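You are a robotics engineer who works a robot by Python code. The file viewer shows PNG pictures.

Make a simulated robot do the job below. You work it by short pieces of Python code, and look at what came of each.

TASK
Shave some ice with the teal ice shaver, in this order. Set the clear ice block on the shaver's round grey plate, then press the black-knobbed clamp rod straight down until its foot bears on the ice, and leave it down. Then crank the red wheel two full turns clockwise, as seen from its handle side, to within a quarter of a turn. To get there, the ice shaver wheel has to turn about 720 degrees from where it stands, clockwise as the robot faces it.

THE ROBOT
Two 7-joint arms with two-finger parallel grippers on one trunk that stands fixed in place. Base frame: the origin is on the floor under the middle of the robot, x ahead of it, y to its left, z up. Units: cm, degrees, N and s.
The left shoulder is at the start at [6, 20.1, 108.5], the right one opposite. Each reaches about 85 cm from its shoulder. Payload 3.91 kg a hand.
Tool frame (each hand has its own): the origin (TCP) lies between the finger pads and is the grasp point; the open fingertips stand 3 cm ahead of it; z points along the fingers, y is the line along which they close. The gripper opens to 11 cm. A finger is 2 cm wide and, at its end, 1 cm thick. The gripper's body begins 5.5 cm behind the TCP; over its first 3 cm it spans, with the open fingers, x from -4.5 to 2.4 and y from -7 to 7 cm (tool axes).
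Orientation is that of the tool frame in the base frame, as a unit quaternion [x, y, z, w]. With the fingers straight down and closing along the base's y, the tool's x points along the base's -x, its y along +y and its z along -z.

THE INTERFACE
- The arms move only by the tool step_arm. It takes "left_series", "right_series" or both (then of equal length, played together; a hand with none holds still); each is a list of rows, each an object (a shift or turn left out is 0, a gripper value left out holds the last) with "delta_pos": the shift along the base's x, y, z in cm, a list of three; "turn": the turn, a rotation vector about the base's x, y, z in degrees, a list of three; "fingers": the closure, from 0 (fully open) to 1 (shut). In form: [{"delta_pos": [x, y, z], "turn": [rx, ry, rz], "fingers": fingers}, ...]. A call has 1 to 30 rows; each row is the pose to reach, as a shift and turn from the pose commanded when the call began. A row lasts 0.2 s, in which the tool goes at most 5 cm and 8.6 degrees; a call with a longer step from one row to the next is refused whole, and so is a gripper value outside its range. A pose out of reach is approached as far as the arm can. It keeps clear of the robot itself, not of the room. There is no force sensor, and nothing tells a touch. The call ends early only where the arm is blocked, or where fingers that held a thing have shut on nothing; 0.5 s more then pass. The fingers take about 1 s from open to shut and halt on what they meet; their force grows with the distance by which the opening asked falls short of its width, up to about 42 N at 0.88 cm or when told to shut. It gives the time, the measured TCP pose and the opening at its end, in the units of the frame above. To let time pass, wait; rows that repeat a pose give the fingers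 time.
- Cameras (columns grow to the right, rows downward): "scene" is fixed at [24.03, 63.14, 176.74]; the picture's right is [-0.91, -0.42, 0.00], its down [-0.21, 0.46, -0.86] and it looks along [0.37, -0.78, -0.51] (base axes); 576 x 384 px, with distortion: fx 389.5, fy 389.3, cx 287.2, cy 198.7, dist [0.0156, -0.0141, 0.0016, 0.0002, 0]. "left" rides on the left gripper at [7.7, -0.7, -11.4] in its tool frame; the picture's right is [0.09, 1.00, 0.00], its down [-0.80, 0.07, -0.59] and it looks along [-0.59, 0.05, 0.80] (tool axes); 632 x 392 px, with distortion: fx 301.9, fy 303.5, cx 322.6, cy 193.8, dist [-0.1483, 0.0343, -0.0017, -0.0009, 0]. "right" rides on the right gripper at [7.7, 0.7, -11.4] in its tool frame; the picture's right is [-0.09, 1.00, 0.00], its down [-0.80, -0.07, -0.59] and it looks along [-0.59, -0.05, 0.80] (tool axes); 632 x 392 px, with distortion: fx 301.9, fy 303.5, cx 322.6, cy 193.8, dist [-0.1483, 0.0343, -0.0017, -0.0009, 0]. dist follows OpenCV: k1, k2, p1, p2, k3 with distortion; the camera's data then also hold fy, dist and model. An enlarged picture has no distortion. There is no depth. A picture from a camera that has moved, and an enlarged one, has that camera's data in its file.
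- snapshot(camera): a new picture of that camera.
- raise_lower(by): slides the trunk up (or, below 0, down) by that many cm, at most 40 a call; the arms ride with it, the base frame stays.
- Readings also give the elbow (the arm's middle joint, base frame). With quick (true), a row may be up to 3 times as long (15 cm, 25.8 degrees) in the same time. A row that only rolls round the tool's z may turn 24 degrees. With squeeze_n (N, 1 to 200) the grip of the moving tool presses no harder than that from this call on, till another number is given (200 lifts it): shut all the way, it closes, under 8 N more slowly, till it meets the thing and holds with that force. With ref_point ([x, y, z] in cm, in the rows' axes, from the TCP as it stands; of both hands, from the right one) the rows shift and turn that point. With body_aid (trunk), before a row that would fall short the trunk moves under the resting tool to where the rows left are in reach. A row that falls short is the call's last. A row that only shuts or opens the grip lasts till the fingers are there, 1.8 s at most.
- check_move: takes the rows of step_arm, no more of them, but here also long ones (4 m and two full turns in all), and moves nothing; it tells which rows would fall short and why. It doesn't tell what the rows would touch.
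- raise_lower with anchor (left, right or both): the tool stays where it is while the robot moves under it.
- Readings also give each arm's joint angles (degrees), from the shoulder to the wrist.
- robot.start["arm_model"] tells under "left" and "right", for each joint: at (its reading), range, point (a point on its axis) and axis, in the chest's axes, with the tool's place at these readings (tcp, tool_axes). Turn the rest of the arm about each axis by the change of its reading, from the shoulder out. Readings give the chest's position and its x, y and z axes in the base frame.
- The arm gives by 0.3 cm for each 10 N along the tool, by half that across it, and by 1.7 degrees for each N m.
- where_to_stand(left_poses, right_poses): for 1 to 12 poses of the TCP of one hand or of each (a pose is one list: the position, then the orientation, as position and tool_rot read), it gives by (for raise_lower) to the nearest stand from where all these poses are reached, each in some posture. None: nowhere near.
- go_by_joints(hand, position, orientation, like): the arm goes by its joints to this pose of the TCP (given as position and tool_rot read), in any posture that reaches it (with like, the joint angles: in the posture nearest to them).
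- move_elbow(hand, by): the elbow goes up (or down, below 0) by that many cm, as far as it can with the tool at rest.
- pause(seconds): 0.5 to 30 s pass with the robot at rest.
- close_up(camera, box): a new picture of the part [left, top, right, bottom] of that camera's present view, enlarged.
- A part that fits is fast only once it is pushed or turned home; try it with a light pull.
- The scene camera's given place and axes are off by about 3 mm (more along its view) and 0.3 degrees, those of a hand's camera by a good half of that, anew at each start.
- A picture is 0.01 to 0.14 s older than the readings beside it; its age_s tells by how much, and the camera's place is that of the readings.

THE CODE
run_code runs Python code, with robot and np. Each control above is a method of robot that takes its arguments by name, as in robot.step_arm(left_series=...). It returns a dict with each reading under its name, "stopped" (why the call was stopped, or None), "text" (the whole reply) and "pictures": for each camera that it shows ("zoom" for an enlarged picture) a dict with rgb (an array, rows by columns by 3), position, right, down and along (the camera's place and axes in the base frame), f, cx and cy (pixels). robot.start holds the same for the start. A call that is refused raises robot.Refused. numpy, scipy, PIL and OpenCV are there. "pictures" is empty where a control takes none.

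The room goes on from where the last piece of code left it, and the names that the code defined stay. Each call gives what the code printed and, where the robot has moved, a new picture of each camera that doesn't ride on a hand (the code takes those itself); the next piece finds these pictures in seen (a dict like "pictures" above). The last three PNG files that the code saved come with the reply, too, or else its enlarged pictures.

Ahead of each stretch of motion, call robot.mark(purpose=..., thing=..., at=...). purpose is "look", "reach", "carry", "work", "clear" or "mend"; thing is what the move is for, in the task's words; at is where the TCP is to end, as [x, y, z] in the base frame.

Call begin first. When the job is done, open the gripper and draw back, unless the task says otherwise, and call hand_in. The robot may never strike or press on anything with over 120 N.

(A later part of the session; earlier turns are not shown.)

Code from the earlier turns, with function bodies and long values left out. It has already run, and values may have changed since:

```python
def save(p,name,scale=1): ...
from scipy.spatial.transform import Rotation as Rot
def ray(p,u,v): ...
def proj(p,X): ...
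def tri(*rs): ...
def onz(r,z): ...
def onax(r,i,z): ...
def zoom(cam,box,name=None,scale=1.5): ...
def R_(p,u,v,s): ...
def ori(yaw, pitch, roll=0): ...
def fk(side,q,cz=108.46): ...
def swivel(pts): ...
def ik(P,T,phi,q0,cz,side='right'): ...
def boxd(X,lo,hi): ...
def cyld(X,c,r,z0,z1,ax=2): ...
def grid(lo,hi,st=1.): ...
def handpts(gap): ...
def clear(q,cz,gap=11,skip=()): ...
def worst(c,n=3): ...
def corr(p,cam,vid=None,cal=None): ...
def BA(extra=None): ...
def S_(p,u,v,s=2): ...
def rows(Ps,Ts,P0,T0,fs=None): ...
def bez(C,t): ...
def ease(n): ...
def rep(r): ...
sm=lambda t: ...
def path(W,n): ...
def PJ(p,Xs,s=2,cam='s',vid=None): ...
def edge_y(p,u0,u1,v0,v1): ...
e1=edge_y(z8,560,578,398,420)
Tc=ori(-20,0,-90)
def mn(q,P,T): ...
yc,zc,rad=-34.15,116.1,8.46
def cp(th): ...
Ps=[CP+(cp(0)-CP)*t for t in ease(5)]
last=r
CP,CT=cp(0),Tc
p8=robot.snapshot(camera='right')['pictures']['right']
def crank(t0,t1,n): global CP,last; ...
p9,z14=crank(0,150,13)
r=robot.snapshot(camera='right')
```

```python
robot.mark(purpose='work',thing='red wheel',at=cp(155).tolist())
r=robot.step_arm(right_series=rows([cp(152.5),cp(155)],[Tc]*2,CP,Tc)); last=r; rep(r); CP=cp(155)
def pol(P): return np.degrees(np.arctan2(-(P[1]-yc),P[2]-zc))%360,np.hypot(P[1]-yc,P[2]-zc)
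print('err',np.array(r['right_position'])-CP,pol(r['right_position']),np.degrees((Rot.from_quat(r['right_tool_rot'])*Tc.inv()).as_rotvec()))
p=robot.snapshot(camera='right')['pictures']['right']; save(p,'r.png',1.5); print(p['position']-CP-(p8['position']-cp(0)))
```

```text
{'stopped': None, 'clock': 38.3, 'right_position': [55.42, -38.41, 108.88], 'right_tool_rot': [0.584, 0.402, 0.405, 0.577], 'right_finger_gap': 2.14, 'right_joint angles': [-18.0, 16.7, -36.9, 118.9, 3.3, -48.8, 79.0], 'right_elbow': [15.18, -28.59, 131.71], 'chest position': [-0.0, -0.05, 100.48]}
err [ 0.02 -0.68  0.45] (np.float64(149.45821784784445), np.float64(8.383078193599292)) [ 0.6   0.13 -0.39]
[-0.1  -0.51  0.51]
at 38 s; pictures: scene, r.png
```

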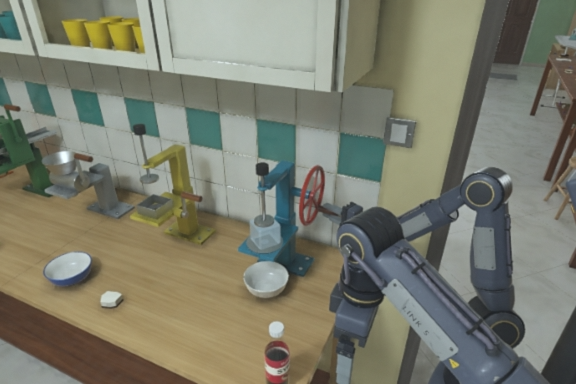

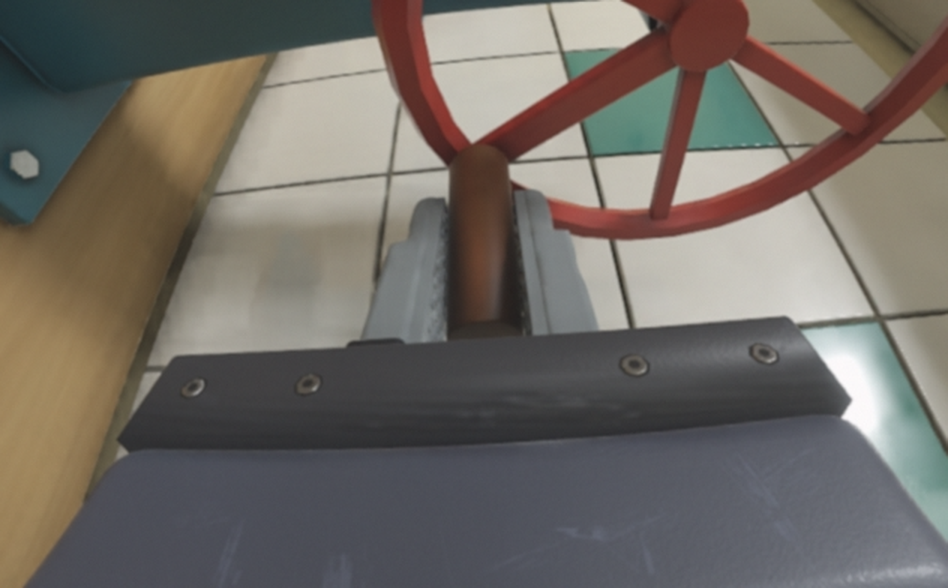

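```python
p10,z15=crank(155,290,12); print(pol(last['right_position']))
```

```text
{'stopped': None, 'clock': 41.2, 'right_position': [55.42, -25.18, 118.84], 'right_tool_rot': [0.577, 0.41, 0.413, 0.573], 'right_finger_gap': 2.17, 'right_joint angles': [-41.3, 8.5, -29.5, 114.9, 43.8, -46.5, 39.2], 'right_elbow': [9.85, -28.46, 132.94], 'chest position': [0.12, 0.23, 100.54]}
err [ 0.02  1.02 -0.15] [ 0.4  -0.01  1.18]
(np.float64(286.9859547898017), np.float64(9.379152413731212))
at 41 s; pictures: scene, r.png, b.png
```

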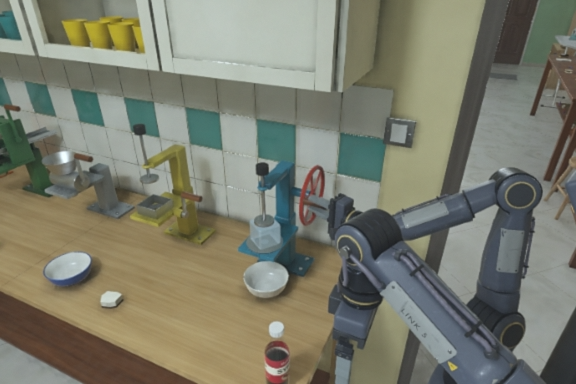

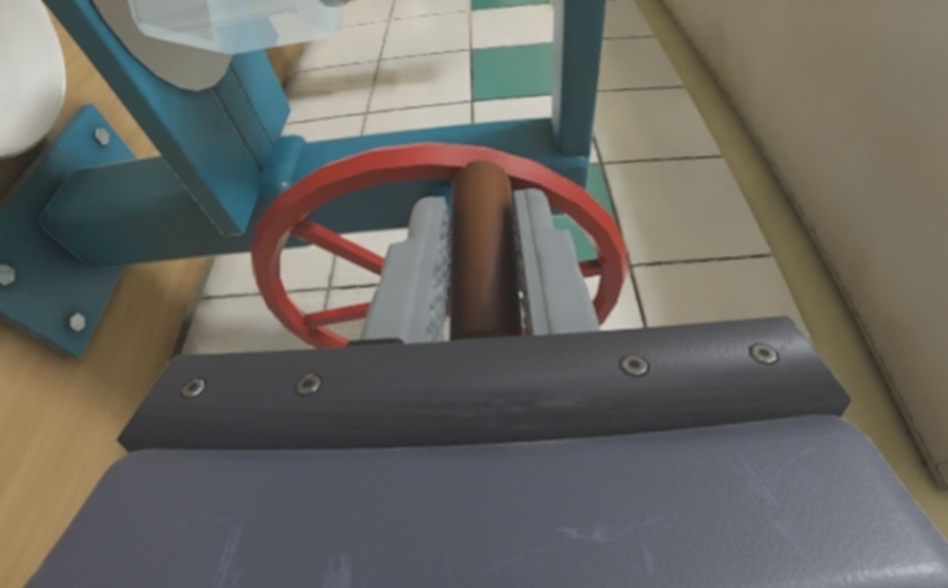

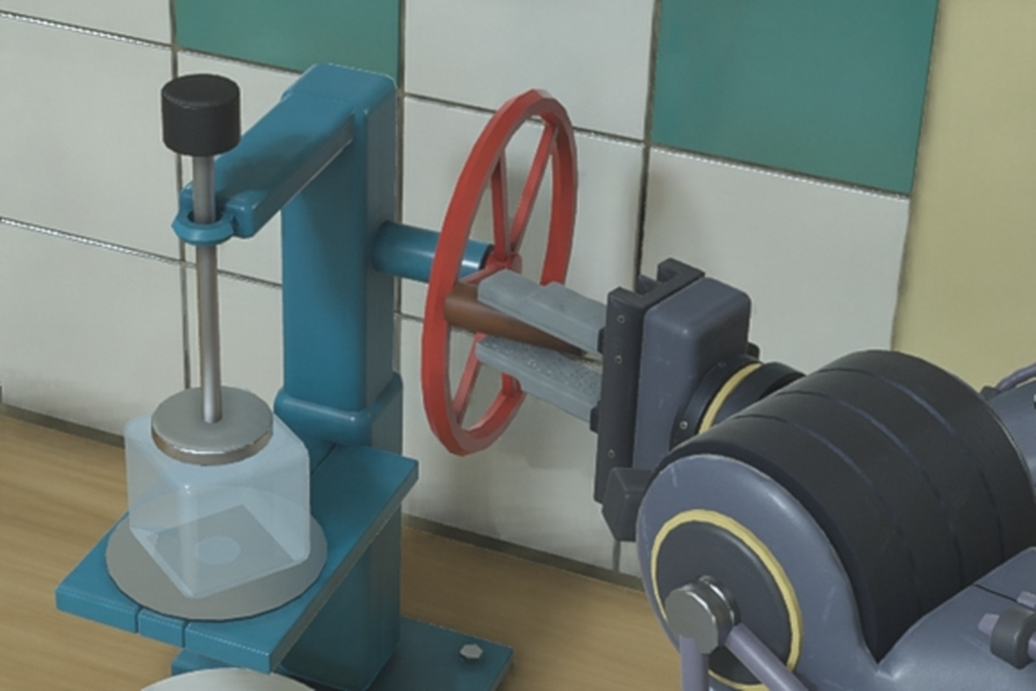

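```python
p11,z16=crank(290,510,19); print(pol(last['right_position']))
```

```text
{'stopped': None, 'clock': 45.3, 'right_position': [55.4, -38.91, 109.09], 'right_tool_rot': [0.581, 0.403, 0.405, 0.58], 'right_finger_gap': 2.16, 'right_joint angles': [-21.5, 17.2, -42.0, 118.6, 1.6, -48.2, 81.6], 'right_elbow': [15.28, -27.84, 132.15], 'chest position': [0.09, -0.13, 100.64]}
err [ 0.   -0.53  0.32] [ 0.16 -0.09 -0.33]
(np.float64(145.82232059109526), np.float64(8.473352347211808))
at 45 s; pictures: scene, r.png, b.png
```

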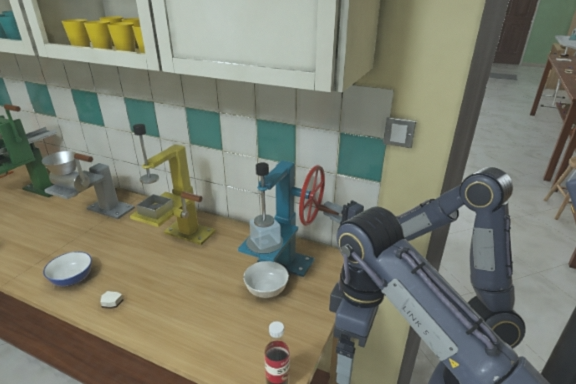

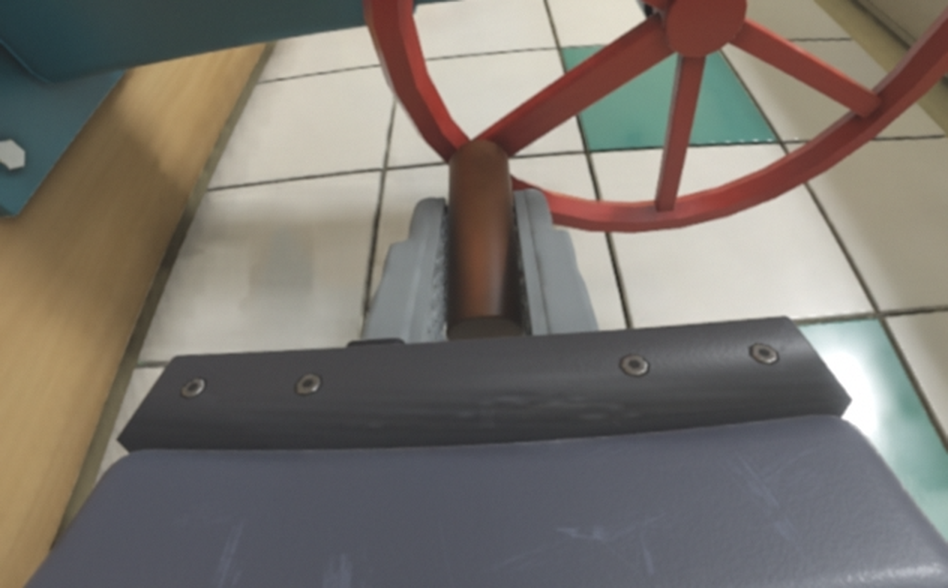

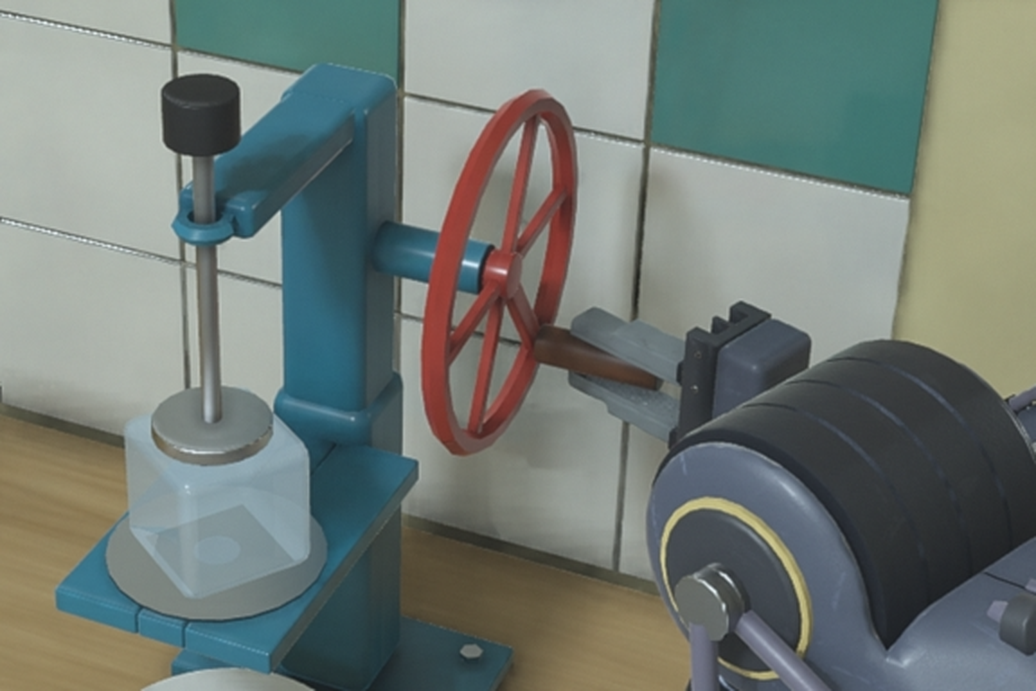

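```python
p12,z17=crank(510,726,19); print(pol(last['right_position']))
```

```text
{'stopped': None, 'clock': 49.6, 'right_position': [55.25, -34.21, 124.66], 'right_tool_rot': [0.577, 0.408, 0.409, 0.577], 'right_finger_gap': 2.21, 'right_joint angles': [-44.6, 0.0, -42.1, 106.4, 43.5, -30.7, 29.5], 'right_elbow': [6.09, -31.8, 132.34], 'chest position': [0.05, 0.09, 100.55]}
err [-0.15  0.82  0.15] [ 0.05 -0.07  0.59]
(np.float64(0.40159935426959786), np.float64(8.56021027779108))
at 50 s; pictures: scene, r.png, b.png
```

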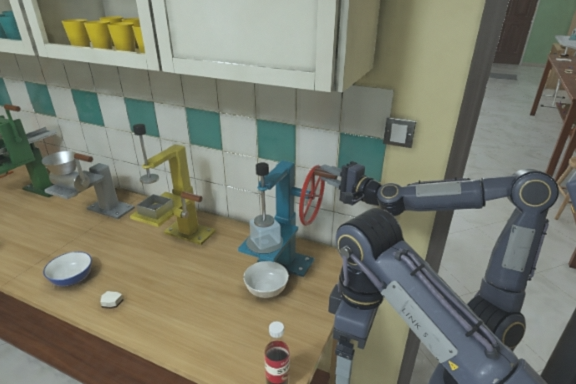

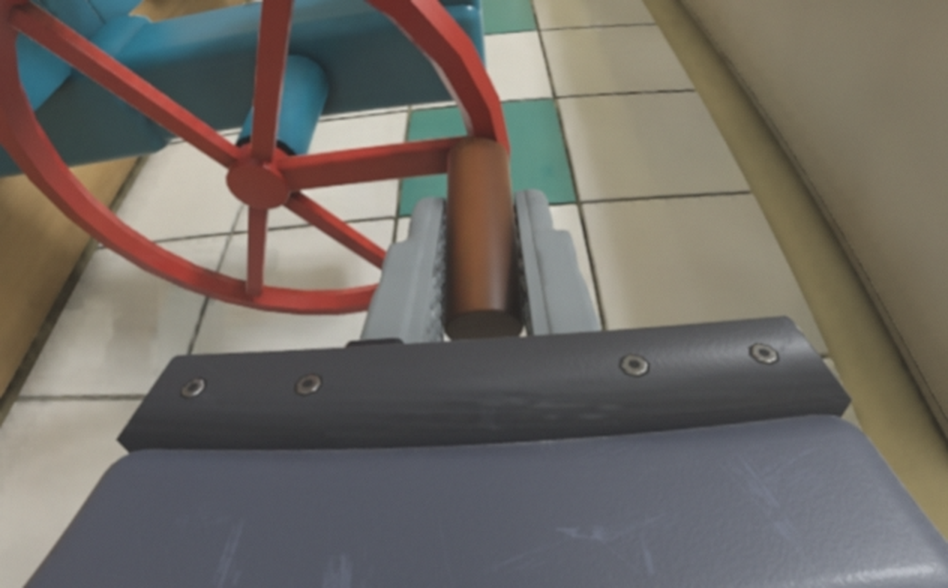

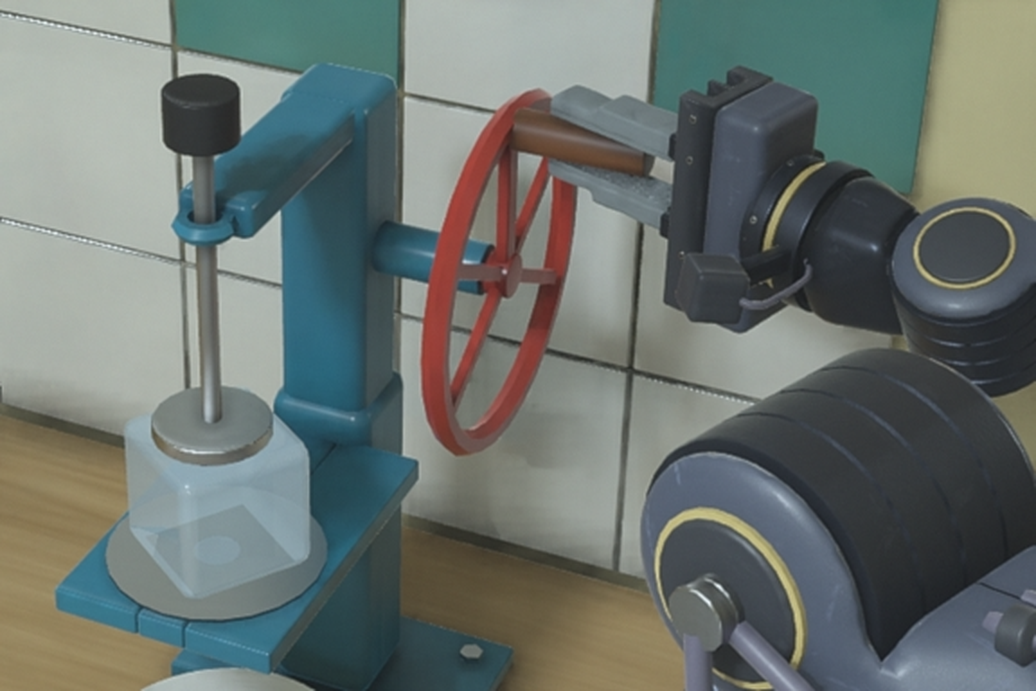

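```python
E=np.array([45.5,-28.5,127.0])
Ps=[bez([CP,CP+[-6,2,0],E],t) for t in ease(7)]
rw=rows([CP]+Ps,[Tc]*8,CP,Tc,[0.5,0.35,0.2,0.05,0,0,0,0]); c=robot.check_move(right_series=rw)['text']; assert c.startswith('every'),c
robot.mark(purpose='clear',thing='red wheel handle',at=E.tolist())
r=robot.step_arm(right_series=rw); last=r; rep(r); CP=E
z18=zoom('scene',[215,185,315,265]); print('foot edge',e1,edge_y(z18,560,578,398,420))
z19=zoom('scene',[225,145,405,305],'b.png',2)
z20=zoom('scene',[275,160,365,230],'c.png',2)
```

```text
{'stopped': None, 'clock': 52.0, 'right_position': [45.49, -28.57, 126.89], 'right_tool_rot': [0.58, 0.406, 0.406, 0.578], 'right_finger_gap': 10.99, 'right_joint angles': [-53.1, -17.0, -24.4, 118.3, 64.5, -53.2, 2.4], 'right_elbow': [-0.02, -38.71, 128.13], 'chest position': [0.11, -0.04, 100.43]}
foot edge 407.45259259259257 407.4410898379971
at 52 s; pictures: scene, b.png, c.png
```

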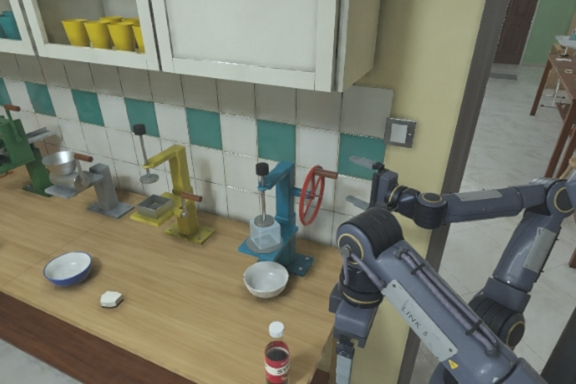

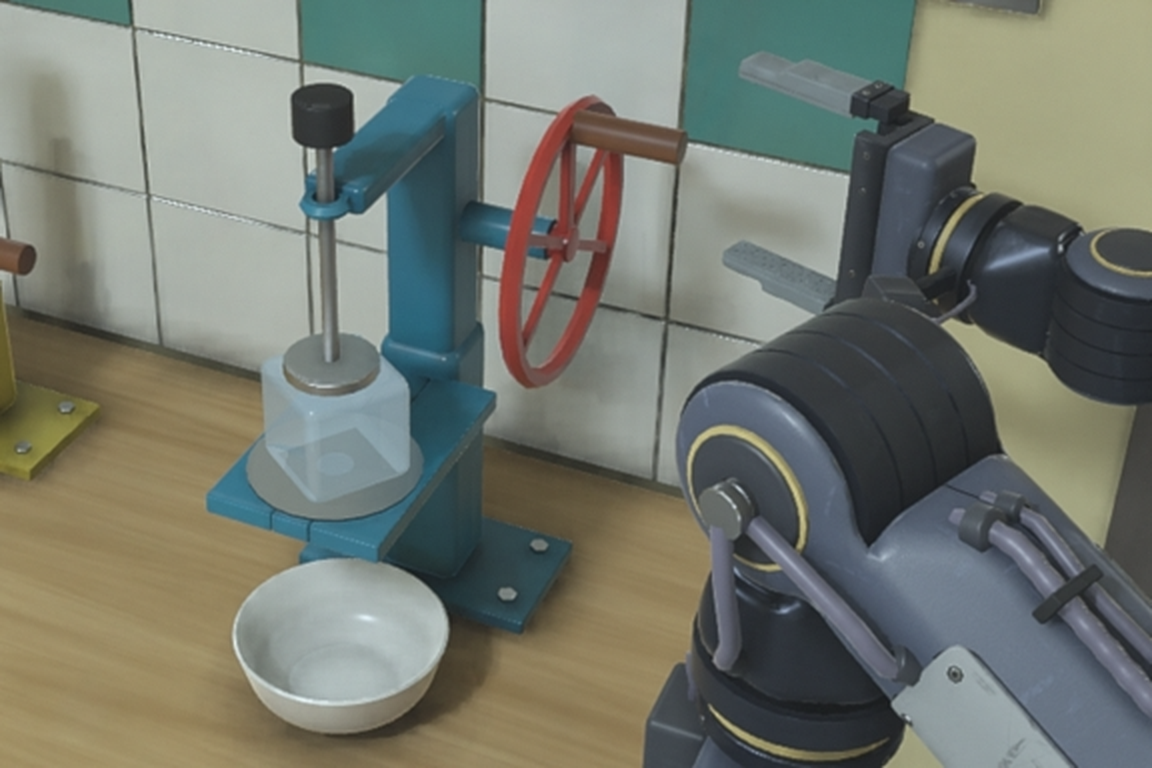

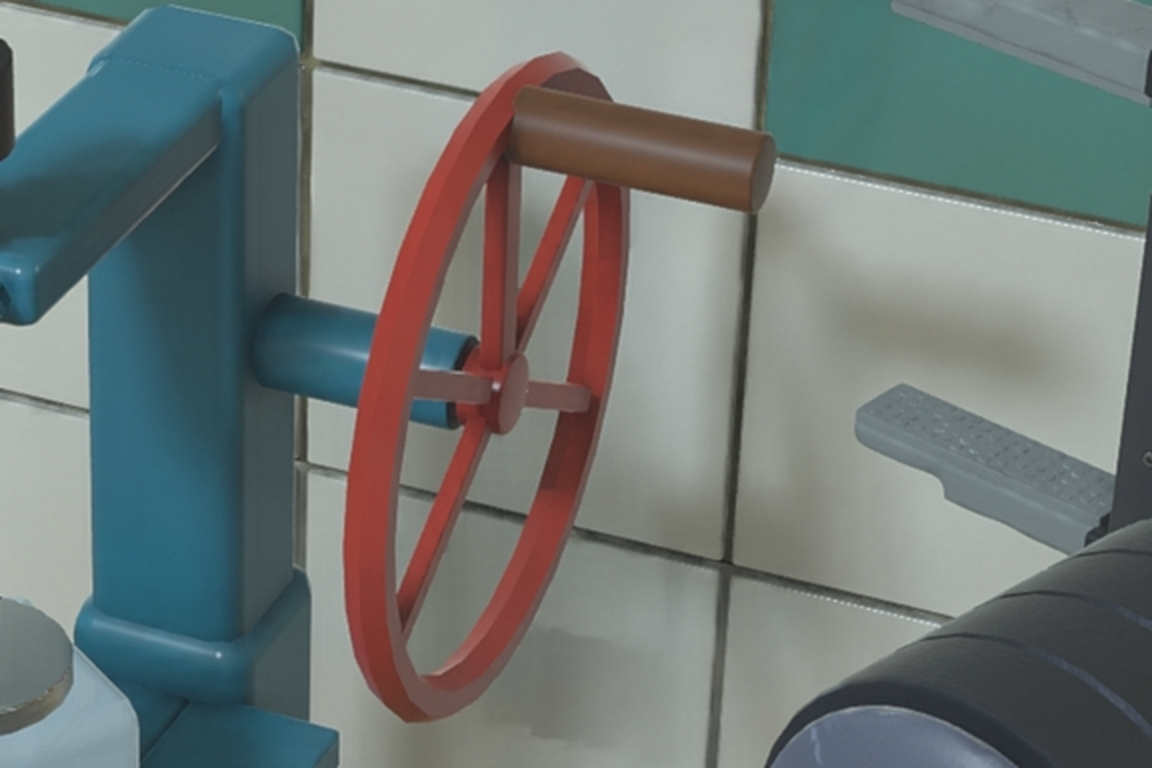

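Request:
hand_in()

```text
Handed in.
```

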